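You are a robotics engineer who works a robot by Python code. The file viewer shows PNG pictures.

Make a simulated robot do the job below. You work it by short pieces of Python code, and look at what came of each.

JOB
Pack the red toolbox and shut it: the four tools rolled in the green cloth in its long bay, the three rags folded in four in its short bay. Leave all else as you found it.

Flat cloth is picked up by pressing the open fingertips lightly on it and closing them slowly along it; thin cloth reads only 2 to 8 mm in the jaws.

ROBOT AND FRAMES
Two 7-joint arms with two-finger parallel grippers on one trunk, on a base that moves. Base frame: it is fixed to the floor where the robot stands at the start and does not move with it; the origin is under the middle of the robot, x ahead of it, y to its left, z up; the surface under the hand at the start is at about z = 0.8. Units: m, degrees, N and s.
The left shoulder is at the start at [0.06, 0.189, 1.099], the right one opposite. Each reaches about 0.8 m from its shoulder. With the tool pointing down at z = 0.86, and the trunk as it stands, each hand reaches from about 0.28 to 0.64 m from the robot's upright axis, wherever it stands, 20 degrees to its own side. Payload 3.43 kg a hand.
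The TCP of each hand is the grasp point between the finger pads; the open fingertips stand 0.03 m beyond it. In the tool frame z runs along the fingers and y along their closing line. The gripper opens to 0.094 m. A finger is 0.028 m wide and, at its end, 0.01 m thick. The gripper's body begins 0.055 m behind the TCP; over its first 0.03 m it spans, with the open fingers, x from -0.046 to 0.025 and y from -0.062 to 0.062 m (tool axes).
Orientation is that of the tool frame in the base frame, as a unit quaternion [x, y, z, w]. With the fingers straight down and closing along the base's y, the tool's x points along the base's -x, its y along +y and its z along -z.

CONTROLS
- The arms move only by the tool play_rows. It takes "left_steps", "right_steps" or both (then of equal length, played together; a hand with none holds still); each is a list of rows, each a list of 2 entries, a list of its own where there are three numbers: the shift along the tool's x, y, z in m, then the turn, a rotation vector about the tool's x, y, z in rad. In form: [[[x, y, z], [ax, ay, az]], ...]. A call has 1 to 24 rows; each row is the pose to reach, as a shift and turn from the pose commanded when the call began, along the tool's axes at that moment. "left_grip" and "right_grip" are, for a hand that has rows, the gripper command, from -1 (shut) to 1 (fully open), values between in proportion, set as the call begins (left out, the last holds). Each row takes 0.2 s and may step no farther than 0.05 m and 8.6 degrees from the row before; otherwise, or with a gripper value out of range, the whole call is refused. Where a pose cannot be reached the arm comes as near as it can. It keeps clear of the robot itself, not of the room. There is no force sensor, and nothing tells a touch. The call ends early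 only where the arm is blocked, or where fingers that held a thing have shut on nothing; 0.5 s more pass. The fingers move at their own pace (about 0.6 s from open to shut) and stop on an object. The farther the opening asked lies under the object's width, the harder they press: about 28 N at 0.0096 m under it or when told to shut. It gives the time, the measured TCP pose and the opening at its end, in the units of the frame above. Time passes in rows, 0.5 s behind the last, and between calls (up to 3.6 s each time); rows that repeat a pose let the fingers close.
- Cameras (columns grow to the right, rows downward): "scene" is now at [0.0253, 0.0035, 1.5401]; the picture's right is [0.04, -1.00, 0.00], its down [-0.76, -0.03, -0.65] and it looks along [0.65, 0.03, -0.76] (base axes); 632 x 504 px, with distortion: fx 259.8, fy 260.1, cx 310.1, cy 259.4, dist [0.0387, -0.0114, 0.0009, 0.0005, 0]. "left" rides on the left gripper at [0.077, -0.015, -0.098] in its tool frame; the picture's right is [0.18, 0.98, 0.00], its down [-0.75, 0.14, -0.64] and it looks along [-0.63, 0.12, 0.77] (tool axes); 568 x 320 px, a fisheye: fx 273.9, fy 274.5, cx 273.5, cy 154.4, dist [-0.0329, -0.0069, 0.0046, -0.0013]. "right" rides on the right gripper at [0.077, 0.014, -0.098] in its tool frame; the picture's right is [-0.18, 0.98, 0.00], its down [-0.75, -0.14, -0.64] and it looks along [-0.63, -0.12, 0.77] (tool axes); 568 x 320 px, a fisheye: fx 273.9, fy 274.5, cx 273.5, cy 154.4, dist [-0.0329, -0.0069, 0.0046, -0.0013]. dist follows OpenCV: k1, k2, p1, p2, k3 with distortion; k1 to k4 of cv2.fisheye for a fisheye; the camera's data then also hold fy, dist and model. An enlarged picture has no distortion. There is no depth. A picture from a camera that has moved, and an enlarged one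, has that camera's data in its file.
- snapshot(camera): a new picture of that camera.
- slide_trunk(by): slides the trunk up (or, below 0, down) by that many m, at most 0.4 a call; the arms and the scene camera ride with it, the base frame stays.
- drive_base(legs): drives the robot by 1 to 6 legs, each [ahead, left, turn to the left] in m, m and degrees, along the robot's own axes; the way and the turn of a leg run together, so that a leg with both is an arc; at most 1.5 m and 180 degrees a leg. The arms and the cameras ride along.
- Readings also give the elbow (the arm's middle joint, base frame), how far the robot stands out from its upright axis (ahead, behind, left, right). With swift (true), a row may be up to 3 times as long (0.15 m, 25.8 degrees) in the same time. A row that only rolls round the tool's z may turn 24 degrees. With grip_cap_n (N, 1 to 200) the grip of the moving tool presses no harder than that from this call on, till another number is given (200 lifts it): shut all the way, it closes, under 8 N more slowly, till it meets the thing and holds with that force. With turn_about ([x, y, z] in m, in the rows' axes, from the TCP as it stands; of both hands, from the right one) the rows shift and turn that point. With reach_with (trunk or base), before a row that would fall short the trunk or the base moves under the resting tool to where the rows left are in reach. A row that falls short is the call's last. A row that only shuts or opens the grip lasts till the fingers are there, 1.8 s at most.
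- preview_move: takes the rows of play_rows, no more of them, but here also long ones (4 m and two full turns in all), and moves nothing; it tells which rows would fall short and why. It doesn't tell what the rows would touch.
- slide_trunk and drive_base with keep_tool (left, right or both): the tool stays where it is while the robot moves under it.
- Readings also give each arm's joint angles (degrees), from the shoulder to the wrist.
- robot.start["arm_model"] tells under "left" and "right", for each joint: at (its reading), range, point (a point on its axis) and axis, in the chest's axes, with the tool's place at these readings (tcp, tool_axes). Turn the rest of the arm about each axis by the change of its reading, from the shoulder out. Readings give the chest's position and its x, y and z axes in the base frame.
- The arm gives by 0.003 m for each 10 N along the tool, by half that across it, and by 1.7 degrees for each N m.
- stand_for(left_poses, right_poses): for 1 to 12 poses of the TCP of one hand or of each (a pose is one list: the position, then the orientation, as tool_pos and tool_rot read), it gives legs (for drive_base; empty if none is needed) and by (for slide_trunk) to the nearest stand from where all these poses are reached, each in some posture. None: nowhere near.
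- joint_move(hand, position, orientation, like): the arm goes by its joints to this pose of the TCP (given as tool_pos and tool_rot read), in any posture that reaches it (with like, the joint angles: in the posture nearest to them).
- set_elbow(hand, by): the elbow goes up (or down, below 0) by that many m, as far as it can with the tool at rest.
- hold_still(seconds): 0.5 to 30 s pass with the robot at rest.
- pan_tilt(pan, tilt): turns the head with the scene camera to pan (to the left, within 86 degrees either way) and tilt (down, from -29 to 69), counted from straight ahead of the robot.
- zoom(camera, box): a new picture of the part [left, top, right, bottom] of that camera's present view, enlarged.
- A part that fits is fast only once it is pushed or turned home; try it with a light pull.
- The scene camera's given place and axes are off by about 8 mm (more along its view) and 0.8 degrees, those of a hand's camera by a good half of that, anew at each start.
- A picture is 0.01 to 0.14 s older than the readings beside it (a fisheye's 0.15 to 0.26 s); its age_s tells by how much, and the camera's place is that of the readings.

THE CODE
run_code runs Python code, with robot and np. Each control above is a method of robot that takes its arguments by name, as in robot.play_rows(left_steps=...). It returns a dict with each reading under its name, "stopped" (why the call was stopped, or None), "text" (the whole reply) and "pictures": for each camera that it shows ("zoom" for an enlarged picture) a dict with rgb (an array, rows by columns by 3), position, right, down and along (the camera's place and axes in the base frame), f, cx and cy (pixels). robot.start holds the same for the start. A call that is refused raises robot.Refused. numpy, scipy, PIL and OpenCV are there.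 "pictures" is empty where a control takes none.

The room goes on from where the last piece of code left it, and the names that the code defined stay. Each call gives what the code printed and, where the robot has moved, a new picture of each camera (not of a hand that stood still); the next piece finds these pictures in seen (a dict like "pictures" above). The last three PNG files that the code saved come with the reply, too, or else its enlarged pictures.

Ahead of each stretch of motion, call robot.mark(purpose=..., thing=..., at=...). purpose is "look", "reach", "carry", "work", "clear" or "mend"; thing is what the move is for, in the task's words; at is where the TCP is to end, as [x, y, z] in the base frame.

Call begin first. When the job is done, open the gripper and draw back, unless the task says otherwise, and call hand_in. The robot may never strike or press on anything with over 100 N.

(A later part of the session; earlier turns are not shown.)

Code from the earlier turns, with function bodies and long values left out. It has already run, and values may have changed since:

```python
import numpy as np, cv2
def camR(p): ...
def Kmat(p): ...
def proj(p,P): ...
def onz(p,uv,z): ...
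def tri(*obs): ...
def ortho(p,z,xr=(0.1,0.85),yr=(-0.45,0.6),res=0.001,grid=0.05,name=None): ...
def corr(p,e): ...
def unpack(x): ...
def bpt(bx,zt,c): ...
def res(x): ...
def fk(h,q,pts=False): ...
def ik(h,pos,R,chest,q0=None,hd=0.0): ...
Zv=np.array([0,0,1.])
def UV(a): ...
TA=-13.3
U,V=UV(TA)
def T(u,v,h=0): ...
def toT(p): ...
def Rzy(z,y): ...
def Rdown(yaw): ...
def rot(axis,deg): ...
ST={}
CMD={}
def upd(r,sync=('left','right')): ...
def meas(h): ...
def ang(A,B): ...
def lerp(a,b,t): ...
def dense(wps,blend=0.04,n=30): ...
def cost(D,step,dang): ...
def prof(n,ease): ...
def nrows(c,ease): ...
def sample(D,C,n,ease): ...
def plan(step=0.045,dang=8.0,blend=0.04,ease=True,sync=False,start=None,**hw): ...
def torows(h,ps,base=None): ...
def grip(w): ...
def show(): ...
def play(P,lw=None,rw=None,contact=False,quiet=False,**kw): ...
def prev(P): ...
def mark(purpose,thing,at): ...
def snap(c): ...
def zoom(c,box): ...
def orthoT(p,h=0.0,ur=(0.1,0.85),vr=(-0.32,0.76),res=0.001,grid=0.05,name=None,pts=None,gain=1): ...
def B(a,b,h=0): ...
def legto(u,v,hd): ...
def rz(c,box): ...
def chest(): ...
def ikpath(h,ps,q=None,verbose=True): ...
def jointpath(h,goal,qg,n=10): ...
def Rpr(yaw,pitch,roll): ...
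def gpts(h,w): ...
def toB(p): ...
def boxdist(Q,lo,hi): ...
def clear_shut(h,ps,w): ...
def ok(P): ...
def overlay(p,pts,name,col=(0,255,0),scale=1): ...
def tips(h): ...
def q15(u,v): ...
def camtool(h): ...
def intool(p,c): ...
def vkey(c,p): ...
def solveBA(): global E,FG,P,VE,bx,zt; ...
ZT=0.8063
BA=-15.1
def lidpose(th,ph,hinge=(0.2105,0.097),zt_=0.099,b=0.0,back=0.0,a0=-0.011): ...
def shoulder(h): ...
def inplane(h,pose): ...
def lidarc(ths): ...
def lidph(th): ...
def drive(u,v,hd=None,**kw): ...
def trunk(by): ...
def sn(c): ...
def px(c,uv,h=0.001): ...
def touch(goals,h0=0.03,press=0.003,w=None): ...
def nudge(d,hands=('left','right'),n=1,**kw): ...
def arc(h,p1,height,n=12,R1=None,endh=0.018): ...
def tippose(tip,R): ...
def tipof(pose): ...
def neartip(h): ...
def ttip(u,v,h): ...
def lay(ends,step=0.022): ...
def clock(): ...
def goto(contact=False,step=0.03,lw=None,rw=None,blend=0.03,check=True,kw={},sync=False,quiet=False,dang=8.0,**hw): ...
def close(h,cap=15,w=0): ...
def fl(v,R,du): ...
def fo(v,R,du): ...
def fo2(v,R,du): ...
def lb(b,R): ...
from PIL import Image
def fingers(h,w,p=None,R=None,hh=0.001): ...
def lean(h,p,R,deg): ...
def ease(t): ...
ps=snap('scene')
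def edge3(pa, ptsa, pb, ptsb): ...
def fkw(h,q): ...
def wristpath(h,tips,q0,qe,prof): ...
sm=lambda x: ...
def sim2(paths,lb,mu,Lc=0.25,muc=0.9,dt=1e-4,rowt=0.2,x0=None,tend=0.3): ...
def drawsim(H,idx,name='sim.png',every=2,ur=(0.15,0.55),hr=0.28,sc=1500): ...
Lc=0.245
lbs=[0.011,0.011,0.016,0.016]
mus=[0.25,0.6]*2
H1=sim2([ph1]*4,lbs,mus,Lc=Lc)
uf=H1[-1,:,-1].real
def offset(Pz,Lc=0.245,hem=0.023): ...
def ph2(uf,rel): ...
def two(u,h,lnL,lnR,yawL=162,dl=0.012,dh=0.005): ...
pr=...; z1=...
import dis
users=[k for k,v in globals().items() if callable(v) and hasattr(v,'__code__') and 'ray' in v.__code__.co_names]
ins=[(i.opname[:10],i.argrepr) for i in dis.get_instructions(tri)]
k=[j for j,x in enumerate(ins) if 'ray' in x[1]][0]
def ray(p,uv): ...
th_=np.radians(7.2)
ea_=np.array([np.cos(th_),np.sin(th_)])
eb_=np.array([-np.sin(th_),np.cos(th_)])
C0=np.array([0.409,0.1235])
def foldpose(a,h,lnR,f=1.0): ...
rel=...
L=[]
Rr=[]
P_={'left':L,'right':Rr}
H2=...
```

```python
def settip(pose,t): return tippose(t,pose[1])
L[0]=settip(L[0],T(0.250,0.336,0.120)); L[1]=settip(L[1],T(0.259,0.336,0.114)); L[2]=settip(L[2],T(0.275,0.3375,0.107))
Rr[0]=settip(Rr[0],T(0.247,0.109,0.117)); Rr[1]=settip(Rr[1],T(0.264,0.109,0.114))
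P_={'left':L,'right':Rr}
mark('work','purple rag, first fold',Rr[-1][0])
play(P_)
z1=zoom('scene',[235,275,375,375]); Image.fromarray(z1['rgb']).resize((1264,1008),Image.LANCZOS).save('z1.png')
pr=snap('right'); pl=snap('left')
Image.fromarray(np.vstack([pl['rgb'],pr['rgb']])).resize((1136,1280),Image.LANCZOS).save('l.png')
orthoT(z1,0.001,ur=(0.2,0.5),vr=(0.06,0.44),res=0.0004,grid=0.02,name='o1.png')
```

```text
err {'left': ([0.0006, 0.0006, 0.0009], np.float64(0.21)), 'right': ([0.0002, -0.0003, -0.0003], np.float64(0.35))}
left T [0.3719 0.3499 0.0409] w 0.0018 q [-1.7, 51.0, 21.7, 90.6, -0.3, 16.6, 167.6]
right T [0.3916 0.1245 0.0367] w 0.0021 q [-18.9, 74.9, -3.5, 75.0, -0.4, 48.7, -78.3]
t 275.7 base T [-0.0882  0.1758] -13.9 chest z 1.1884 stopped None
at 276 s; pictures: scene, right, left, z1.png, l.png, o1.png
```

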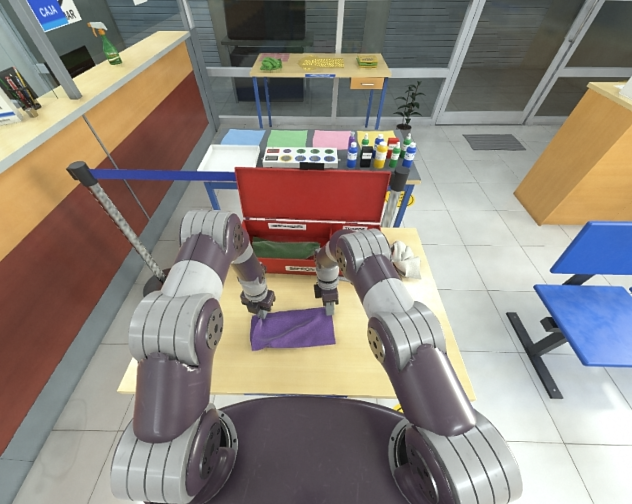

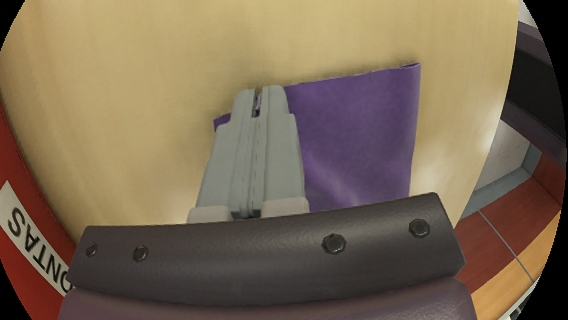

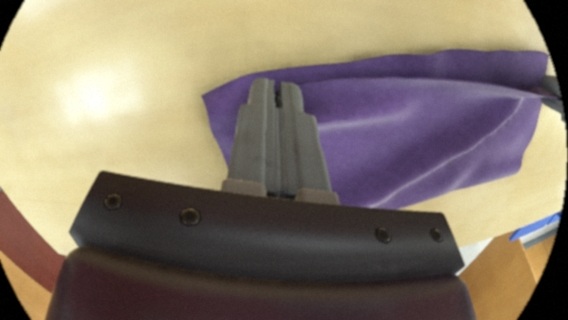

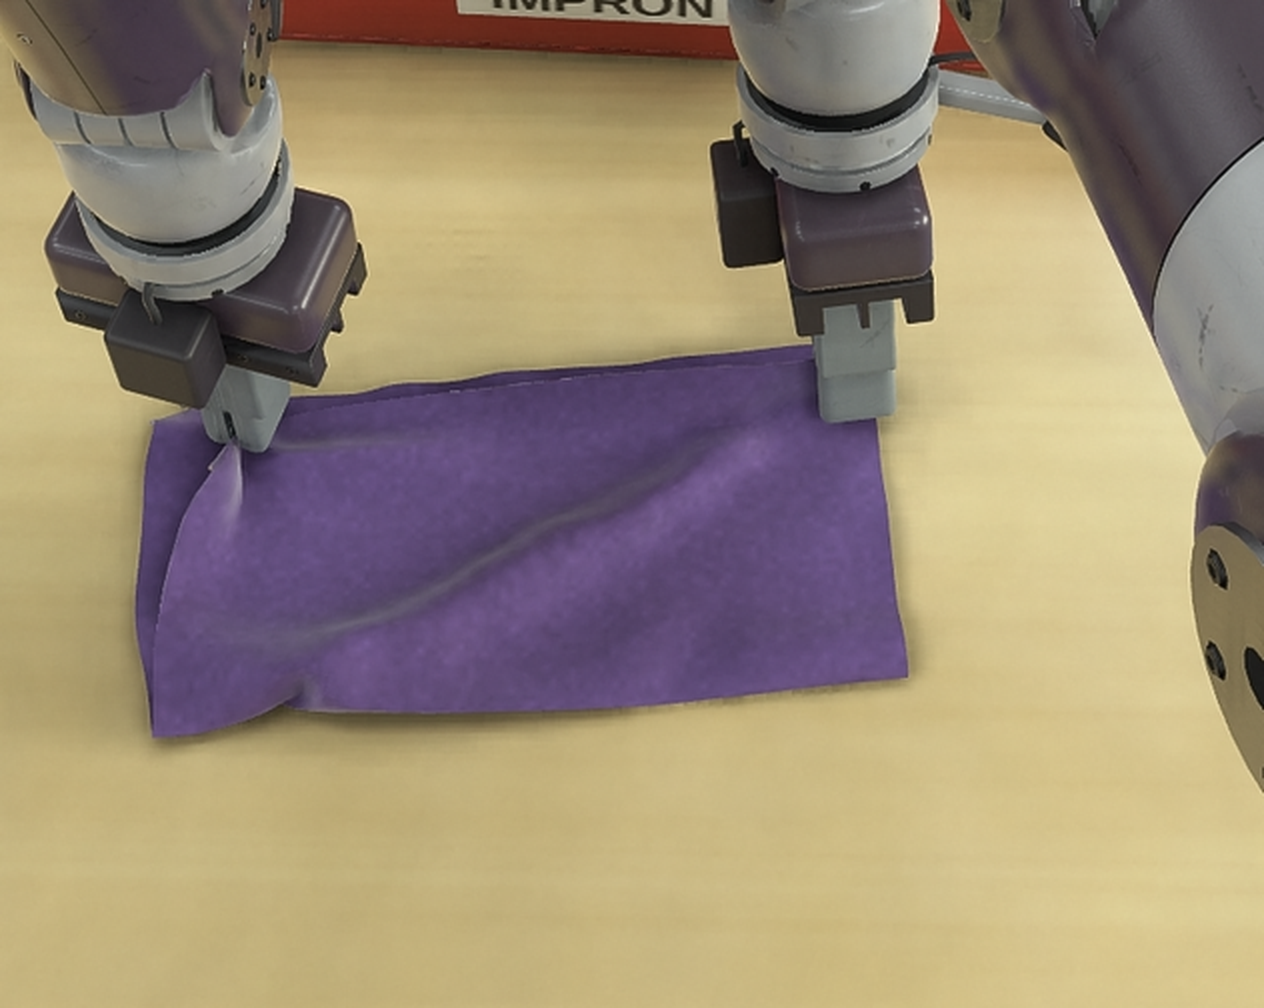

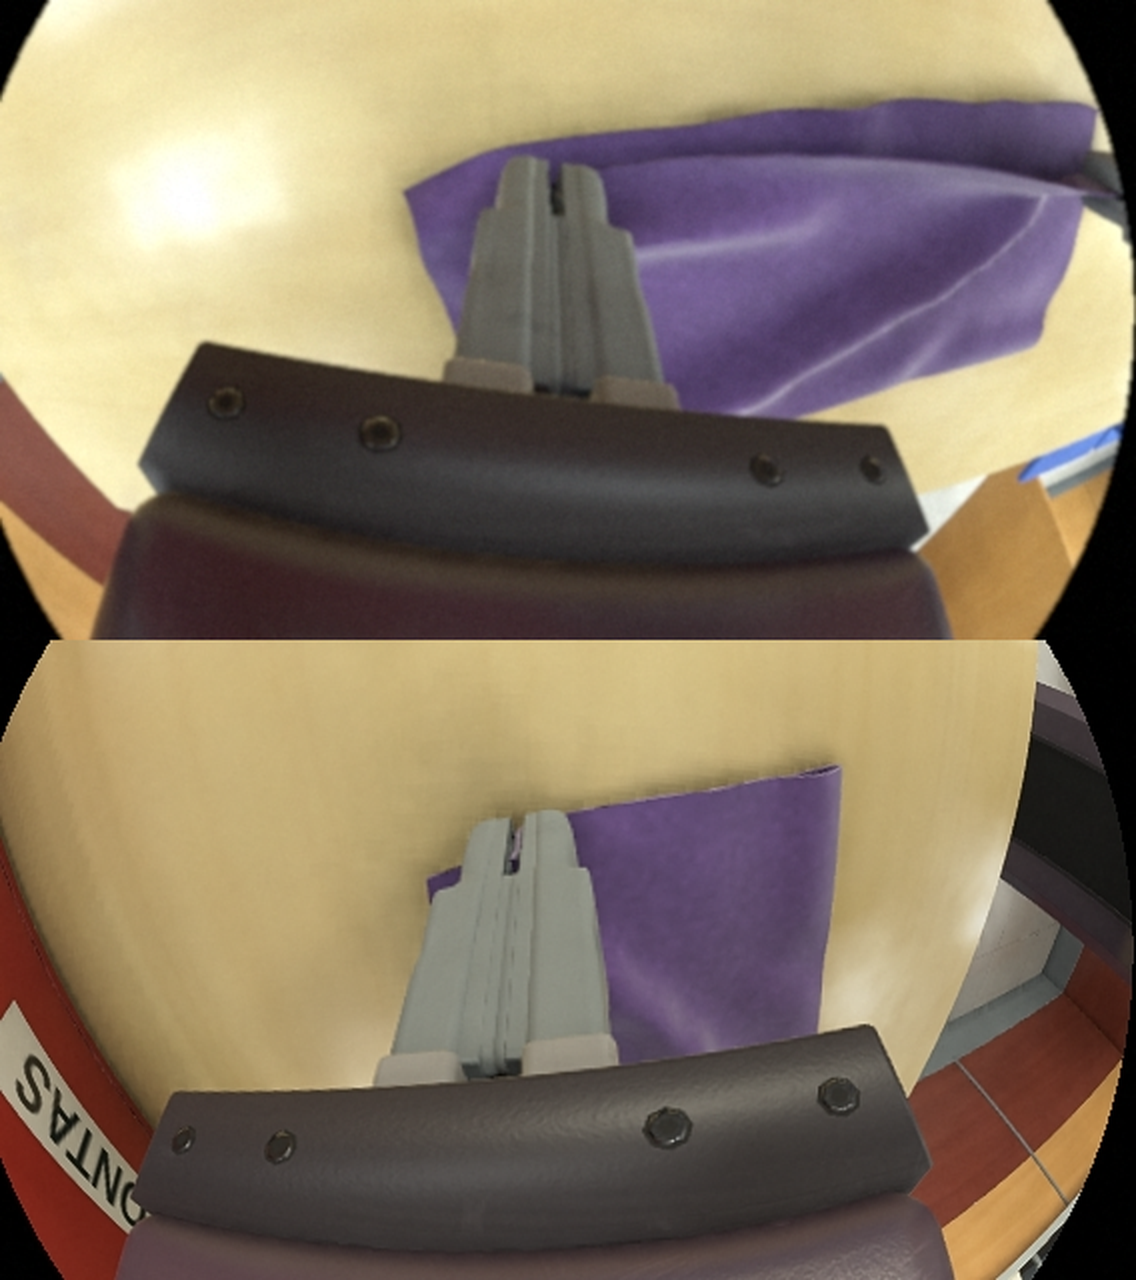

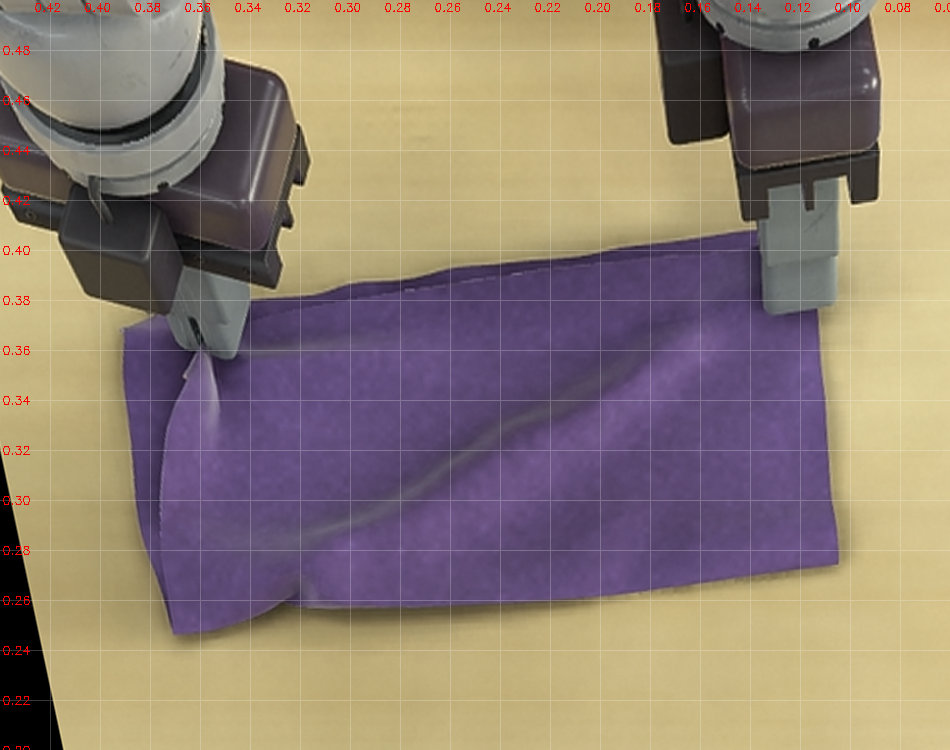

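```python
mark('work','purple rag, first fold',CMD['right'][0]+V*0.008)
d=V*0.008+U*0.001
nudge({'left':d+V*0.002,'right':d},n=1,quiet=True)
mark('clear','purple rag',T(0.43,0.137,0.09))
pl0,Rl0=CMD['left']; pr0,Rr0=CMD['right']; tr0=tipof(CMD['right']); A3=U*ea_[0]+V*ea_[1]; B3=U*eb_[0]+V*eb_[1]
L=[(pl0,Rl0),(pl0+B3*0.002-Zv*0.002,Rl0),(pl0+B3*0.008-Zv*0.002,Rl0),(pl0+B3*0.018+A3*0.003,Rl0),(pl0+B3*0.028+A3*0.005+Zv*0.012,Rl0),(pl0+B3*0.036+A3*0.005+Zv*0.04,Rl0),(pl0+B3*0.045+Zv*0.075,Rl0)]
Rv=Rdown(97)
Rr=[(pr0,Rr0)]+[tippose(tr0+A3*a+Zv*dz,lerp((pr0,Rr0),(pr0,Rv),f)[1]) for a,dz,f in [(0.004,0,0.1),(0.014,0,0.3),(0.028,0,0.5),(0.04,0.008,0.7),(0.044,0.035,0.9),(0.04,0.07,1)]]
P_={'left':L,'right':Rr}
if ok(P_): play(P_,lw=0.024,rw=0.024)
z1=zoom('scene',[235,275,375,375]); Image.fromarray(z1['rgb']).resize((1264,1008),Image.LANCZOS).save('z1.png')
orthoT(z1,0.003,ur=(0.2,0.5),vr=(0.06,0.44),res=0.0004,grid=0.02,name='o1.png')
```

```text
err {'left': ([-0.0008, -0.0003, -0.0006], np.float64(0.2)), 'right': ([-0.0004, -0.0003, -0.0002], np.float64(0.26))}
left T [0.3666 0.4041 0.1153] w 0.0239 q [6.2, 39.2, 20.0, 97.6, -0.4, 23.3, 159.9]
right T [0.4245 0.1346 0.1075] w 0.0239 q [-18.4, 59.9, -1.6, 86.7, 0.6, 34.8, -79.5]
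t 279.5 base T [-0.0882  0.1758] -13.9 chest z 1.1883 stopped None
at 280 s; pictures: scene, right, left, z1.png, o1.png
```

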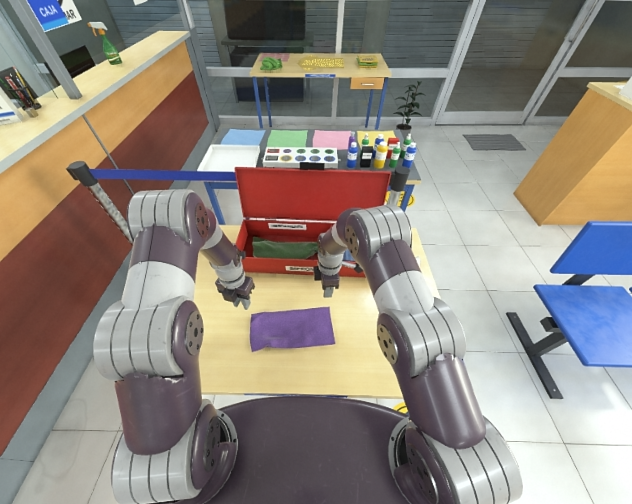

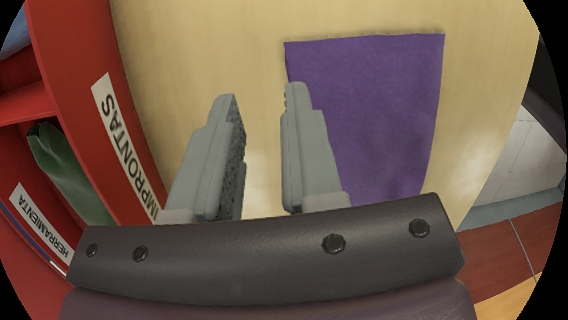

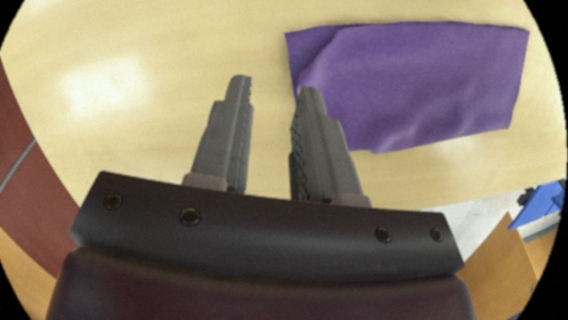

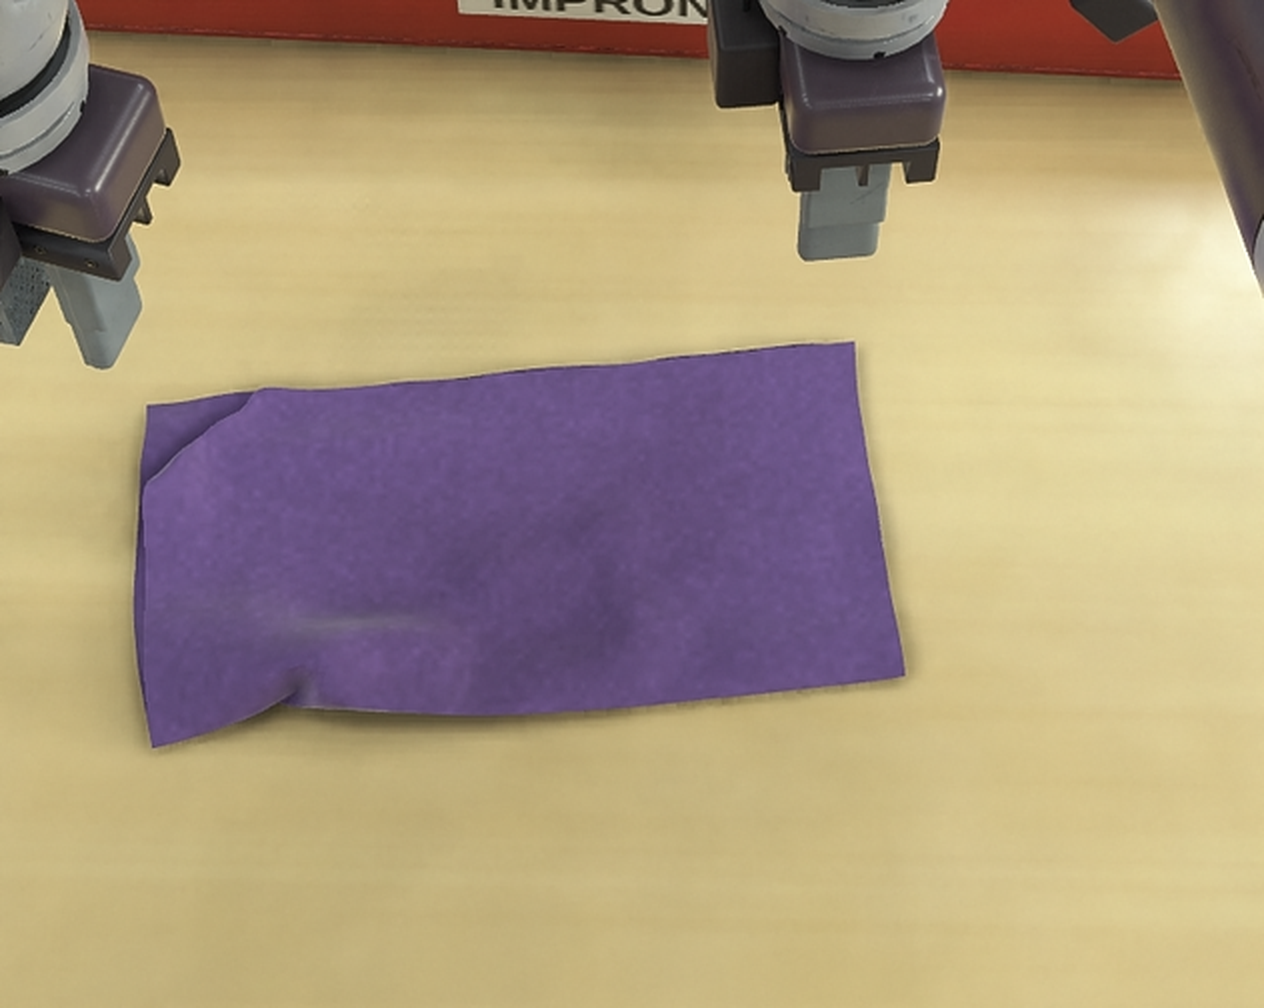

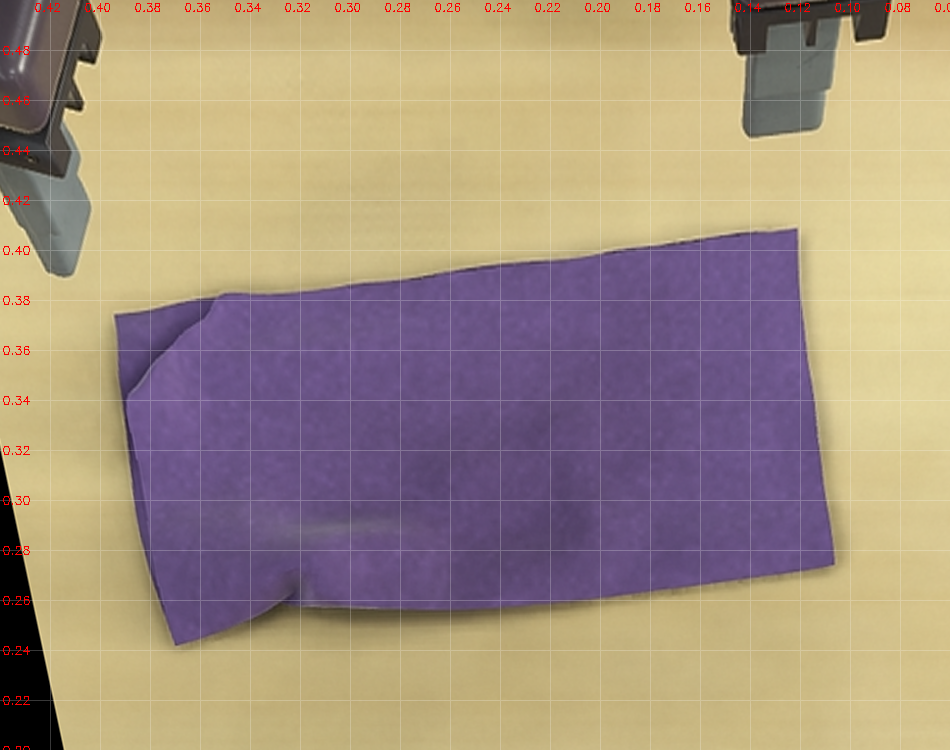

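```python
Rs=Rdown(7)
cu,cv=0.327,0.247
n=13; S=[0.6*(i/n)+0.4*(0.5-0.5*np.cos(np.pi*i/n)) for i in range(1,n+1)]
pl0=CMD['left'][0].copy(); pr0=CMD['right'][0].copy(); pl1=T(0.27,0.45,0.22); pr1=T(cu,cv,0.062)
L=[(pl0+(pl1-pl0)*s,Rdown(165-85*s)) for s in S]
Rr=[]
for s in S:
    p=pr0+(pr1-pr0)*min(1,s*1.1); p[2]=pr0[2]+(pr1[2]-pr0[2])*s**2; Rr.append((p,Rdown(97-90*s)))
P_={'left':L,'right':Rr}
if ok(P_):
    mark('reach','purple rag, second fold',T(cu,cv,0.027))
    play(P_,rw=0.094)
    pr=snap('right'); orthoT(pr,0.003,ur=(0.22,0.44),vr=(0.07,0.43),res=0.0004,grid=0.02,name='o1.png')
```

```text
err {'left': ([0.0003, -0.0006, -0.0008], np.float64(0.3)), 'right': ([0.0004, -0.0004, 0.0001], np.float64(0.38))}
left T [0.2705 0.4495 0.2192] w 0.0239 q [16.4, 12.9, 20.4, 119.6, -0.2, 26.8, 63.8]
right T [0.3275 0.2467 0.0621] w 0.0941 q [-36.6, 59.7, 4.9, 90.8, 0.0, 24.7, 28.9]
t 283.3 base T [-0.0882  0.1758] -13.9 chest z 1.1885 stopped None
at 283 s; pictures: scene, right, left, o1.png
```

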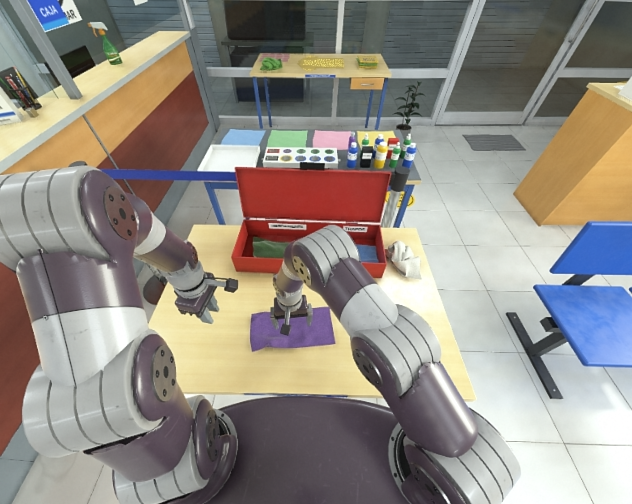

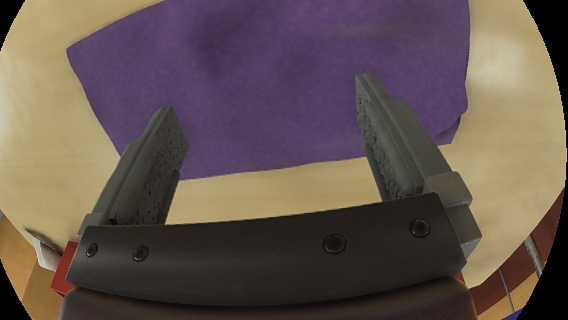

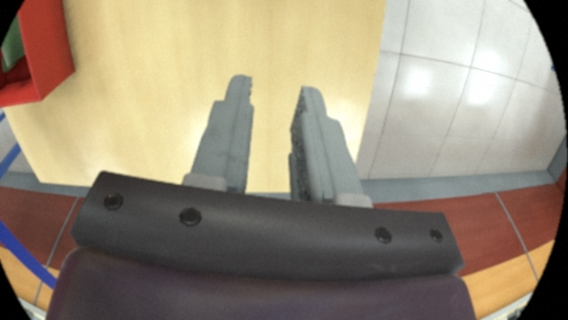

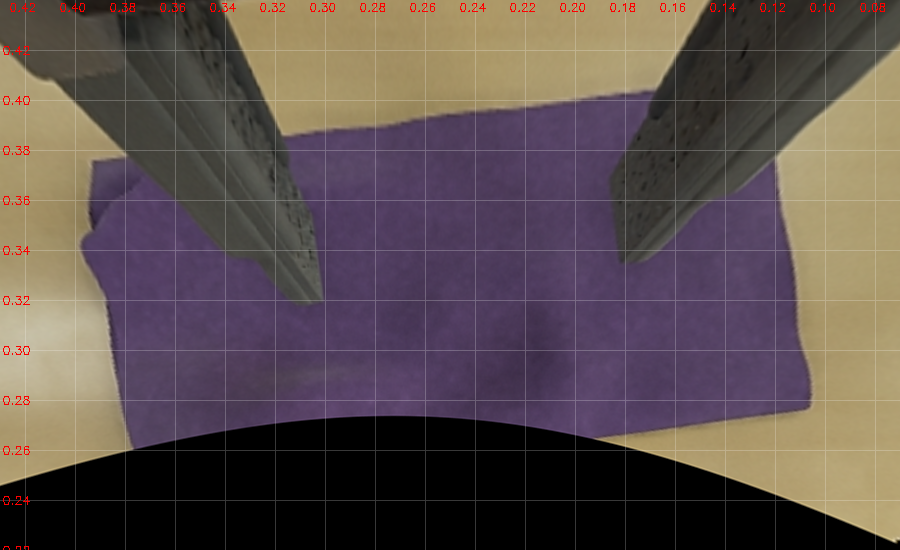

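```python
cu,cv=0.328,0.249
P_=plan(step=0.012,blend=0.01,right=[(T(cu,cv,0.045),Rs),(T(cu,cv,0.027),Rs)])
play(P_,contact=True)
mark('work','purple rag, second fold',T(cu,cv,0.027))
nudge([0,0,0],hands=('right',),rw=0,grip_cap_n=7.5)
z1=zoom('scene',[235,285,355,365]); Image.fromarray(z1['rgb']).save('z1.png')
```

```text
err {'right': ([-0.0006, 0.0001, 0.0032], np.float64(0.35))}
left T [0.2696 0.4496 0.2194] w 0.0239 q [16.4, 13.0, 20.4, 119.6, -0.1, 26.7, 63.8]
right T [0.3274 0.249  0.0302] w 0.0938 q [-36.8, 64.5, 5.7, 87.1, 0.1, 22.3, 29.5]
t 284.4 base T [-0.0882  0.1758] -13.9 chest z 1.1887 stopped None
err {'right': ([0.0, 0.0006, 0.0031], np.float64(0.28))}
left T [0.2699 0.4496 0.2194] w 0.0239 q [16.4, 13.0, 20.4, 119.6, -0.1, 26.8, 63.8]
right T [0.3279 0.2496 0.0301] w 0.0232 q [-36.8, 64.5, 5.8, 86.9, 0.0, 22.6, 29.6]
t 289.9 base T [-0.0882  0.1758] -13.9 chest z 1.1886 stopped None
at 291 s; pictures: scene, right, z1.png
```

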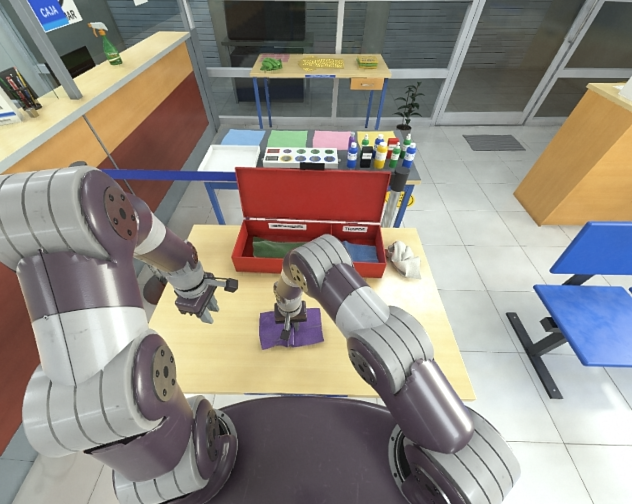

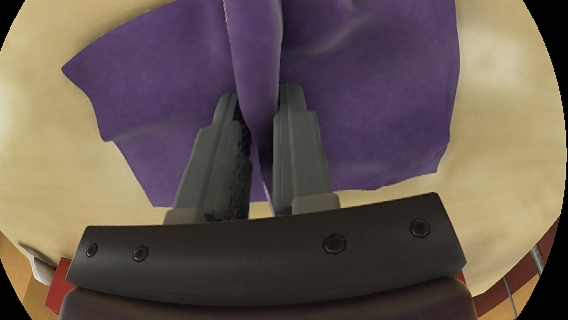

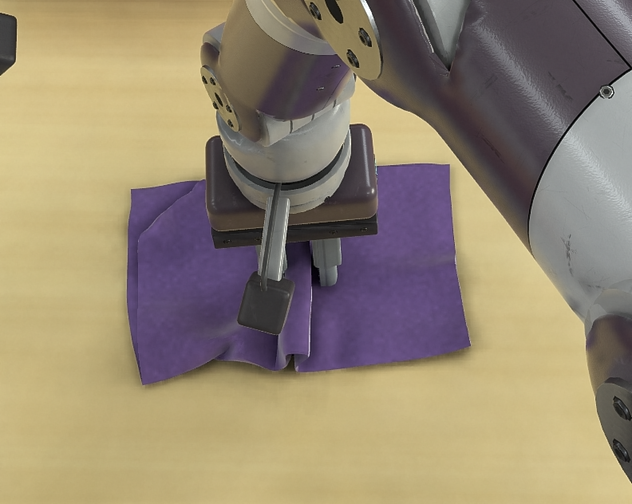

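```python
nudge([0,0,0],hands=('right',),rw=0,grip_cap_n=20,quiet=True)
print(ST['right_width'])
mark('carry','purple rag',T(0.335,0.17,0.25))
Rb=Rdown(BA-TA)
P_=plan(step=0.028,blend=0.05,right=[(T(cu,cv,0.15),Rs),(T(0.335,0.19,0.245),Rb)])
if ok(P_): play(P_)
z1=zoom('scene',[260,270,360,350]); Image.fromarray(z1['rgb']).save('z1.png')
```

```text
0.009
err {'right': ([-0.0009, -0.0007, -0.0003], np.float64(0.41))}
left T [0.2705 0.4499 0.2197] w 0.0239 q [16.5, 13.0, 20.4, 119.6, -0.1, 26.8, 63.7]
right T [0.3343 0.1891 0.2447] w 0.0067 q [-29.5, 33.2, 1.2, 103.2, 0.4, 42.3, 30.8]
t 293.9 base T [-0.0882  0.1758] -13.9 chest z 1.1884 stopped None
at 295 s; pictures: scene, right, z1.png
```

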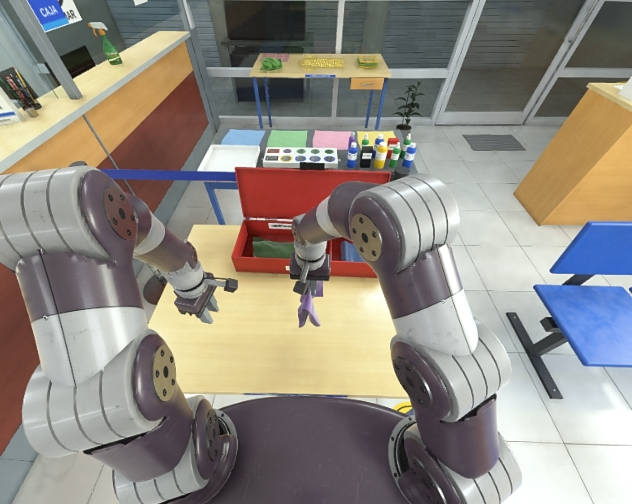

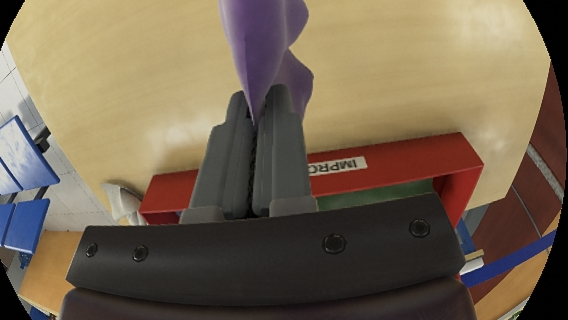

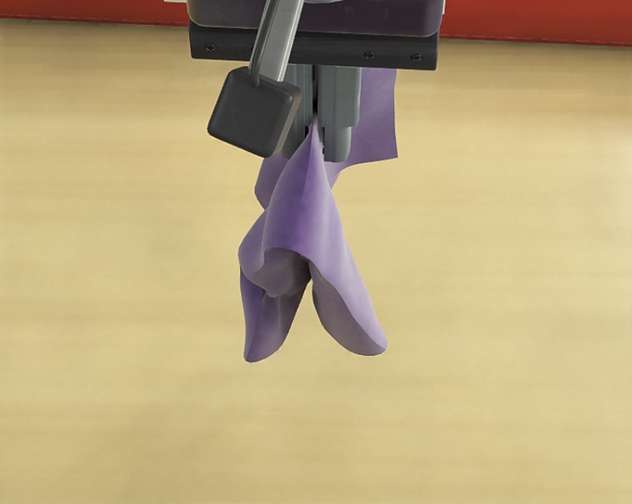

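```python
mark('carry','purple rag',T(0.57,0.10,0.245))
drive(0.148,0.09,-13.5)
z1=zoom('scene',[280,260,420,360]); Image.fromarray(z1['rgb']).resize((1264,1008),Image.LANCZOS).save('z1.png')
```

```text
leg [ 0.237 -0.084  0.4  ] stopped None
left T [0.4996 0.3696 0.2197] w 0.0239 q [16.5, 12.9, 20.4, 119.7, -0.1, 26.8, 63.6]
right T [0.5672 0.1094 0.2447] w 0.0067 q [-29.5, 33.2, 1.2, 103.2, 0.3, 42.2, 30.9]
t 297.6 base T [0.144 0.091] -13.1 chest z 1.1885 stopped None
at 298 s; pictures: scene, right, left, z1.png
```

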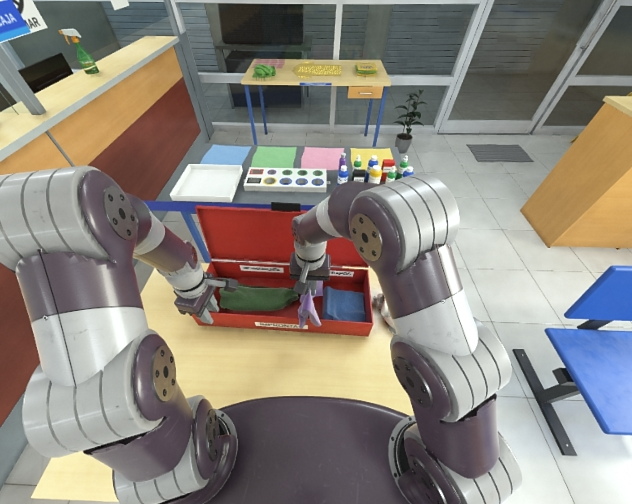

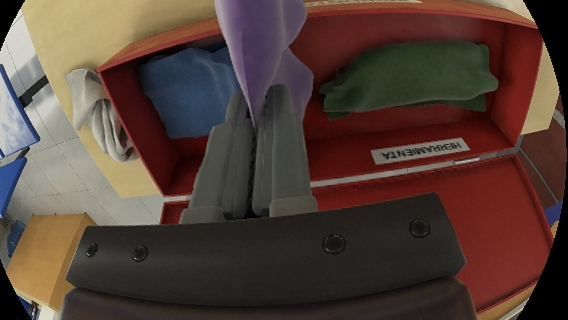

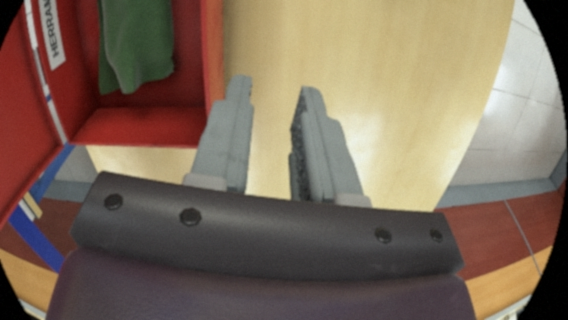

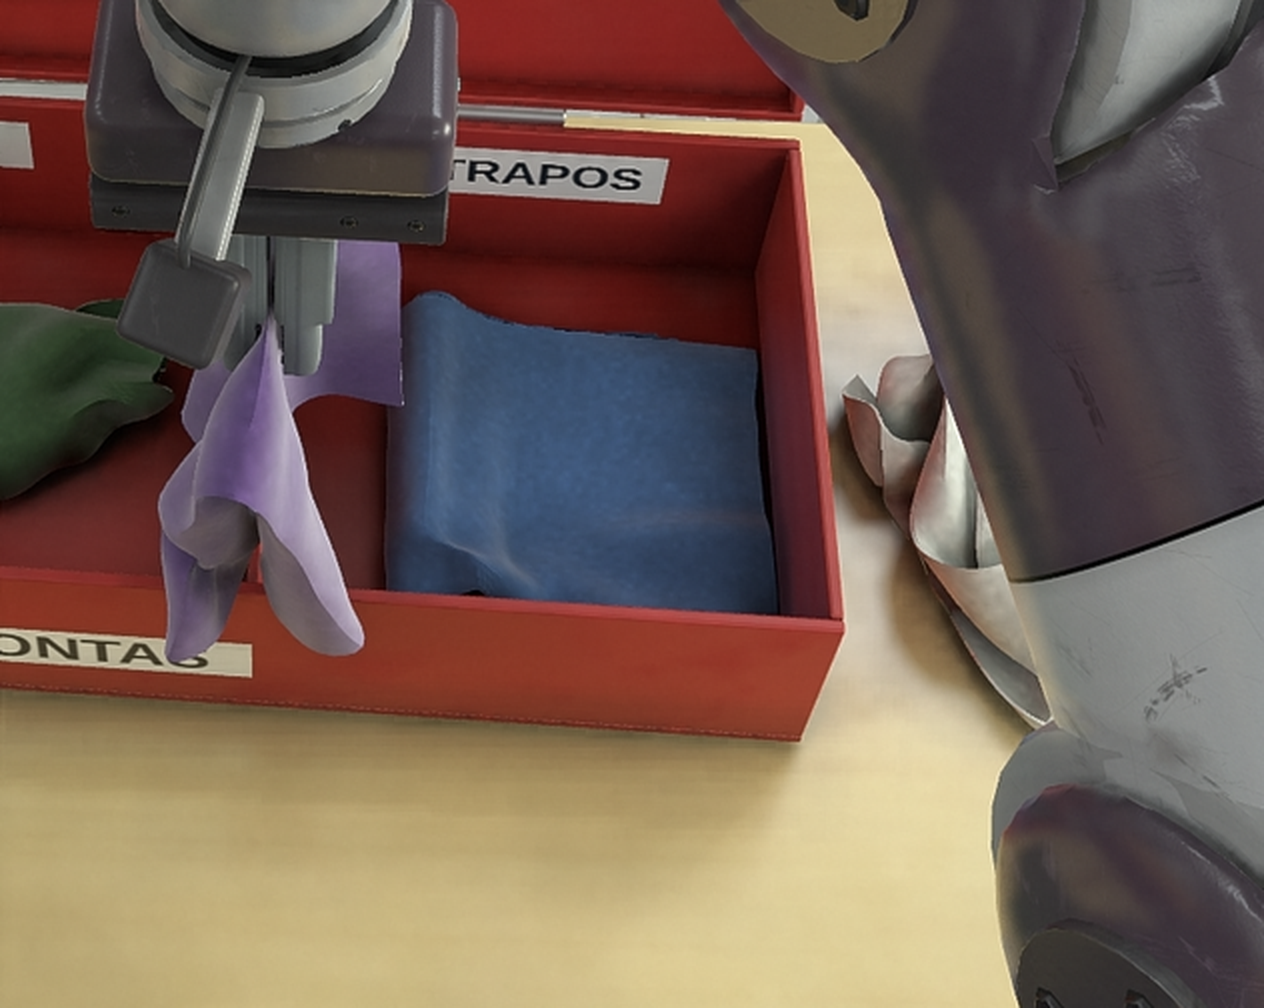

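```python
def pb(p,uv,h): return toB(onz(p,uv,ZT+h)).round(4)
print('rim FR',pb(z1,(845/2,625/2),0.094),'rim BR',pb(z1,(801/2,142/2),0.094),'foot FR',pb(z1,(801/2,740/2),0.0))
print('blue BR',pb(z1,(756/2,350/2),0.008),'blue crease',pb(z1,(387/2,480/2),0.012),pb(z1,(430/2,293/2),0.025))
print('TCP',toB(meas('right')[0]).round(4))
for nm,uv in [('left flap near',(172,658)),('right flap near',(355,652)),('right flap far',(402,405)),('left far',(185,430))]:
    print(nm,pb(z1,(uv[0]/2,uv[1]/2),0.122))
z2=zoom('right',[200,2,340,142]); Image.fromarray(z2['rgb']).save('z2.png')
```

```text
rim FR [ 0.0007 -0.2832  0.094 ] rim BR [ 0.2043 -0.2835  0.094 ] foot FR [ 0.0019 -0.2848  0.    ]
blue BR [ 0.1638 -0.2771  0.008 ] blue crease [ 0.0914 -0.1302  0.012 ] [ 0.1707 -0.144   0.025 ]
TCP [ 0.0235 -0.0905  0.2447]
left flap near [-0.04  -0.063  0.122]
right flap near [-0.0339 -0.1208  0.122 ]
right flap far [ 0.058  -0.1325  0.122 ]
left far [ 0.043  -0.0593  0.122 ]
at 300 s; pictures: z2.png
```

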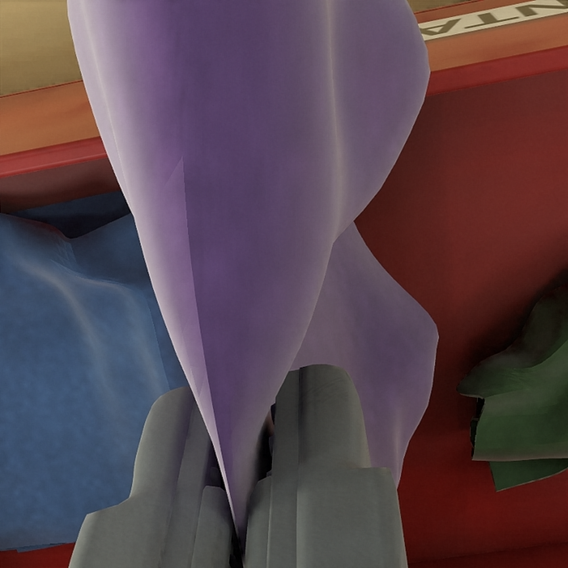

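```python
Ab=B(1,0,0)-B(0,0,0); Bb=B(0,1,0)-B(0,0,0)
def bay(b,h,tilt,a=0.100):
    R=rot(Ab,-tilt)@Rb
    return tippose(B(a,b,h),R)
print((bay(0,0,30)[1][:,2]@Bb))
P_=plan(step=0.022,blend=0.03,right=[bay(-0.15,0.215,10,a=0.085),bay(-0.19,0.165,28),bay(-0.235,0.125,35),bay(-0.25,0.112,35)])
ikpath('right',P_['right'][1::2])
if ok(P_):
    mark('carry','purple rag',B(0.1,-0.176,0.06))
    play(P_)
    z1=zoom('scene',[300,260,400,340]); Image.fromarray(z1['rgb']).resize((1264,1008),Image.LANCZOS).save('z1.png')
    pr=snap('right'); Image.fromarray(pr['rgb']).resize((1136,640),Image.LANCZOS).save('r.png')
```

```text
-0.5
[0.5907 0.0873 0.2446] [-27  37   0  99  -5  47  32] 0.0 0.0
[0.6192 0.0594 0.2412] [-25  41  -1  93 -11  52  34] 0.0 0.0
[0.635  0.0353 0.2144] [-25  53 -12  95 -22  55  41] 2.9 0.8
[0.6402 0.0117 0.1822] [-25  59 -12  95 -32  55  49] 7.5 2.1
[ 0.6398 -0.0165  0.1535] [-24  63 -12  95 -38  55  53] 5.9 1.7
[ 0.6392 -0.0352  0.1366] [-22  66 -12  94 -40  55  54] 2.0 0.6
right hand would fall short: row 6, 7, 8, 9, 10, 11, 12 (row 6: joint 6 at its end (1 is at the shoulder); short by 0.009 m and 3.0 degrees; another posture of the arm reaches the last pose; with reach_with the robot looks for a place from which the rows are in reach)
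at 300 s; pictures: scene
```

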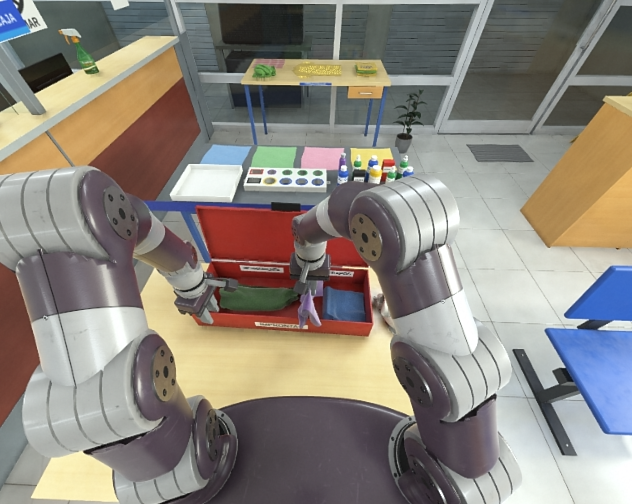

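```python
def bay(b,h,tilt,a=0.100,ln=0):
    R=rot(Ab,-tilt)@rot(Bb,-ln)@Rb
    return tippose(B(a,b,h),R)
print((bay(0,0,0,ln=10)[1][:,2]@Ab))
P_=plan(step=0.022,blend=0.03,right=[bay(-0.15,0.215,10,a=0.085,ln=4),bay(-0.19,0.165,25,ln=7),bay(-0.235,0.125,32,ln=5),bay(-0.25,0.112,33,ln=3)])
ikpath('right',P_['right'][1::2])
if ok(P_):
    mark('carry','purple rag',B(0.1,-0.176,0.06))
    play(P_)
    z1=zoom('scene',[300,260,400,340]); Image.fromarray(z1['rgb']).resize((1264,1008),Image.LANCZOS).save('z1.png')
    pr=snap('right'); Image.fromarray(pr['rgb']).resize((1136,640),Image.LANCZOS).save('r.png')
```

```text
0.17364817766693033
[0.5925 0.0849 0.2446] [-27  36   0 100  -6  45  33] 0.0 0.0
[0.6217 0.0537 0.2376] [-25  40   0  96 -16  47  38] 0.0 0.0
[0.634  0.0279 0.2049] [-26  45   2  93 -29  49  48] 0.0 0.0
[ 0.6372 -0.0004  0.1714] [-25  50   4  91 -38  50  54] 0.0 0.0
[ 0.6374 -0.0287  0.1438] [-23  54   5  89 -41  51  56] 0.0 0.0
err {'right': ([-0.0008, 0.0001, 0.0002], np.float64(0.23))}
left T [0.4995 0.3696 0.2197] w 0.0239 q [16.6, 12.9, 20.4, 119.7, -0.1, 26.8, 63.6]
right T [ 0.6369 -0.0362  0.1373] w 0.0067 q [-21.9, 54.2, 6.3, 88.1, -41.4, 51.1, 55.4]
t 302.7 base T [0.144 0.091] -13.1 chest z 1.1885 stopped None
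at 304 s; pictures: scene, right, z1.png, r.png
```

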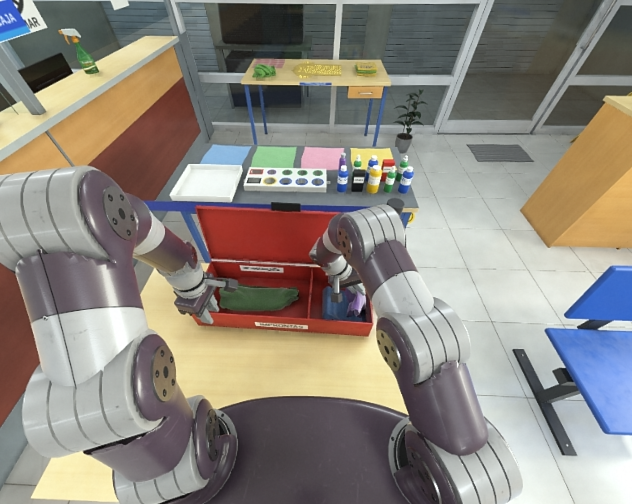

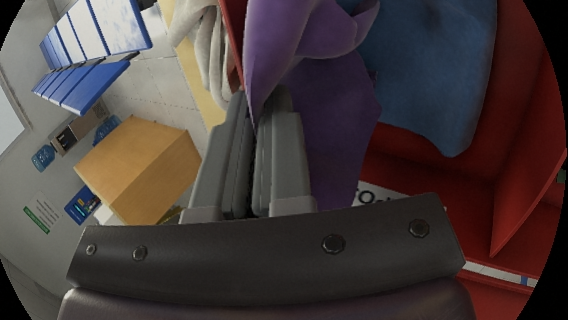

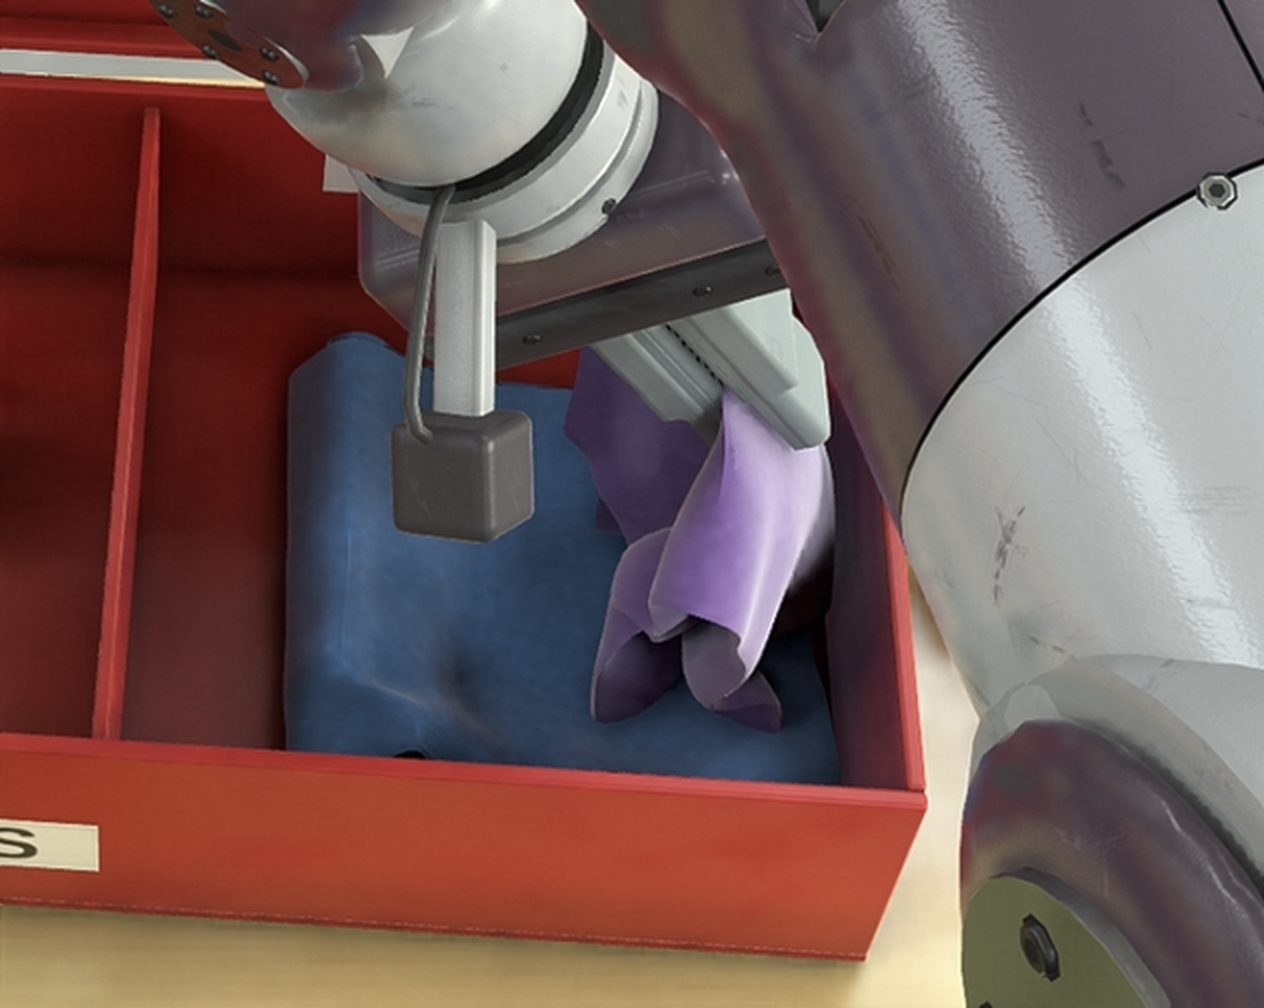

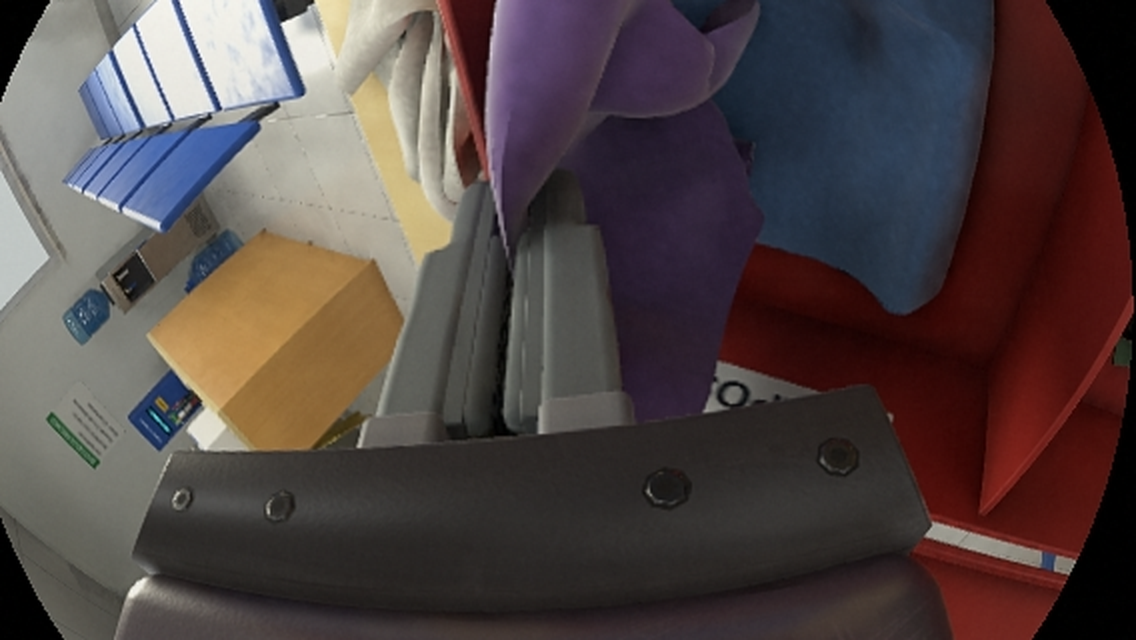

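```python
z3=zoom('scene',[338,285,366,307]); Image.fromarray(z3['rgb']).resize((1264,1008),Image.LANCZOS).save('z1.png')
z2=zoom('right',[310,20,410,160]); Image.fromarray(z2['rgb']).resize((1136,1136),Image.LANCZOS).save('z2.png')
c,e=tri((z1,(597/2,527/2)),(pr,(752/2,143/2))); print(toB(c),e)
c,e=tri((z1,(565/2,430/2)),(pr,(764/2,215/2))); print(toB(c),e)
c,e=tri((z1,(598/2,718/2)),(pr,(758/2,8/2))); print(toB(c),e)
```

```text
[ 0.117  -0.2158  0.0162] [0.0003, 0.0003]
[ 0.1309 -0.2042  0.0429] [0.0, 0.0]
[ 0.068  -0.217  -0.0034] [0.0, 0.0]
at 304 s; pictures: z1.png, z2.png
```

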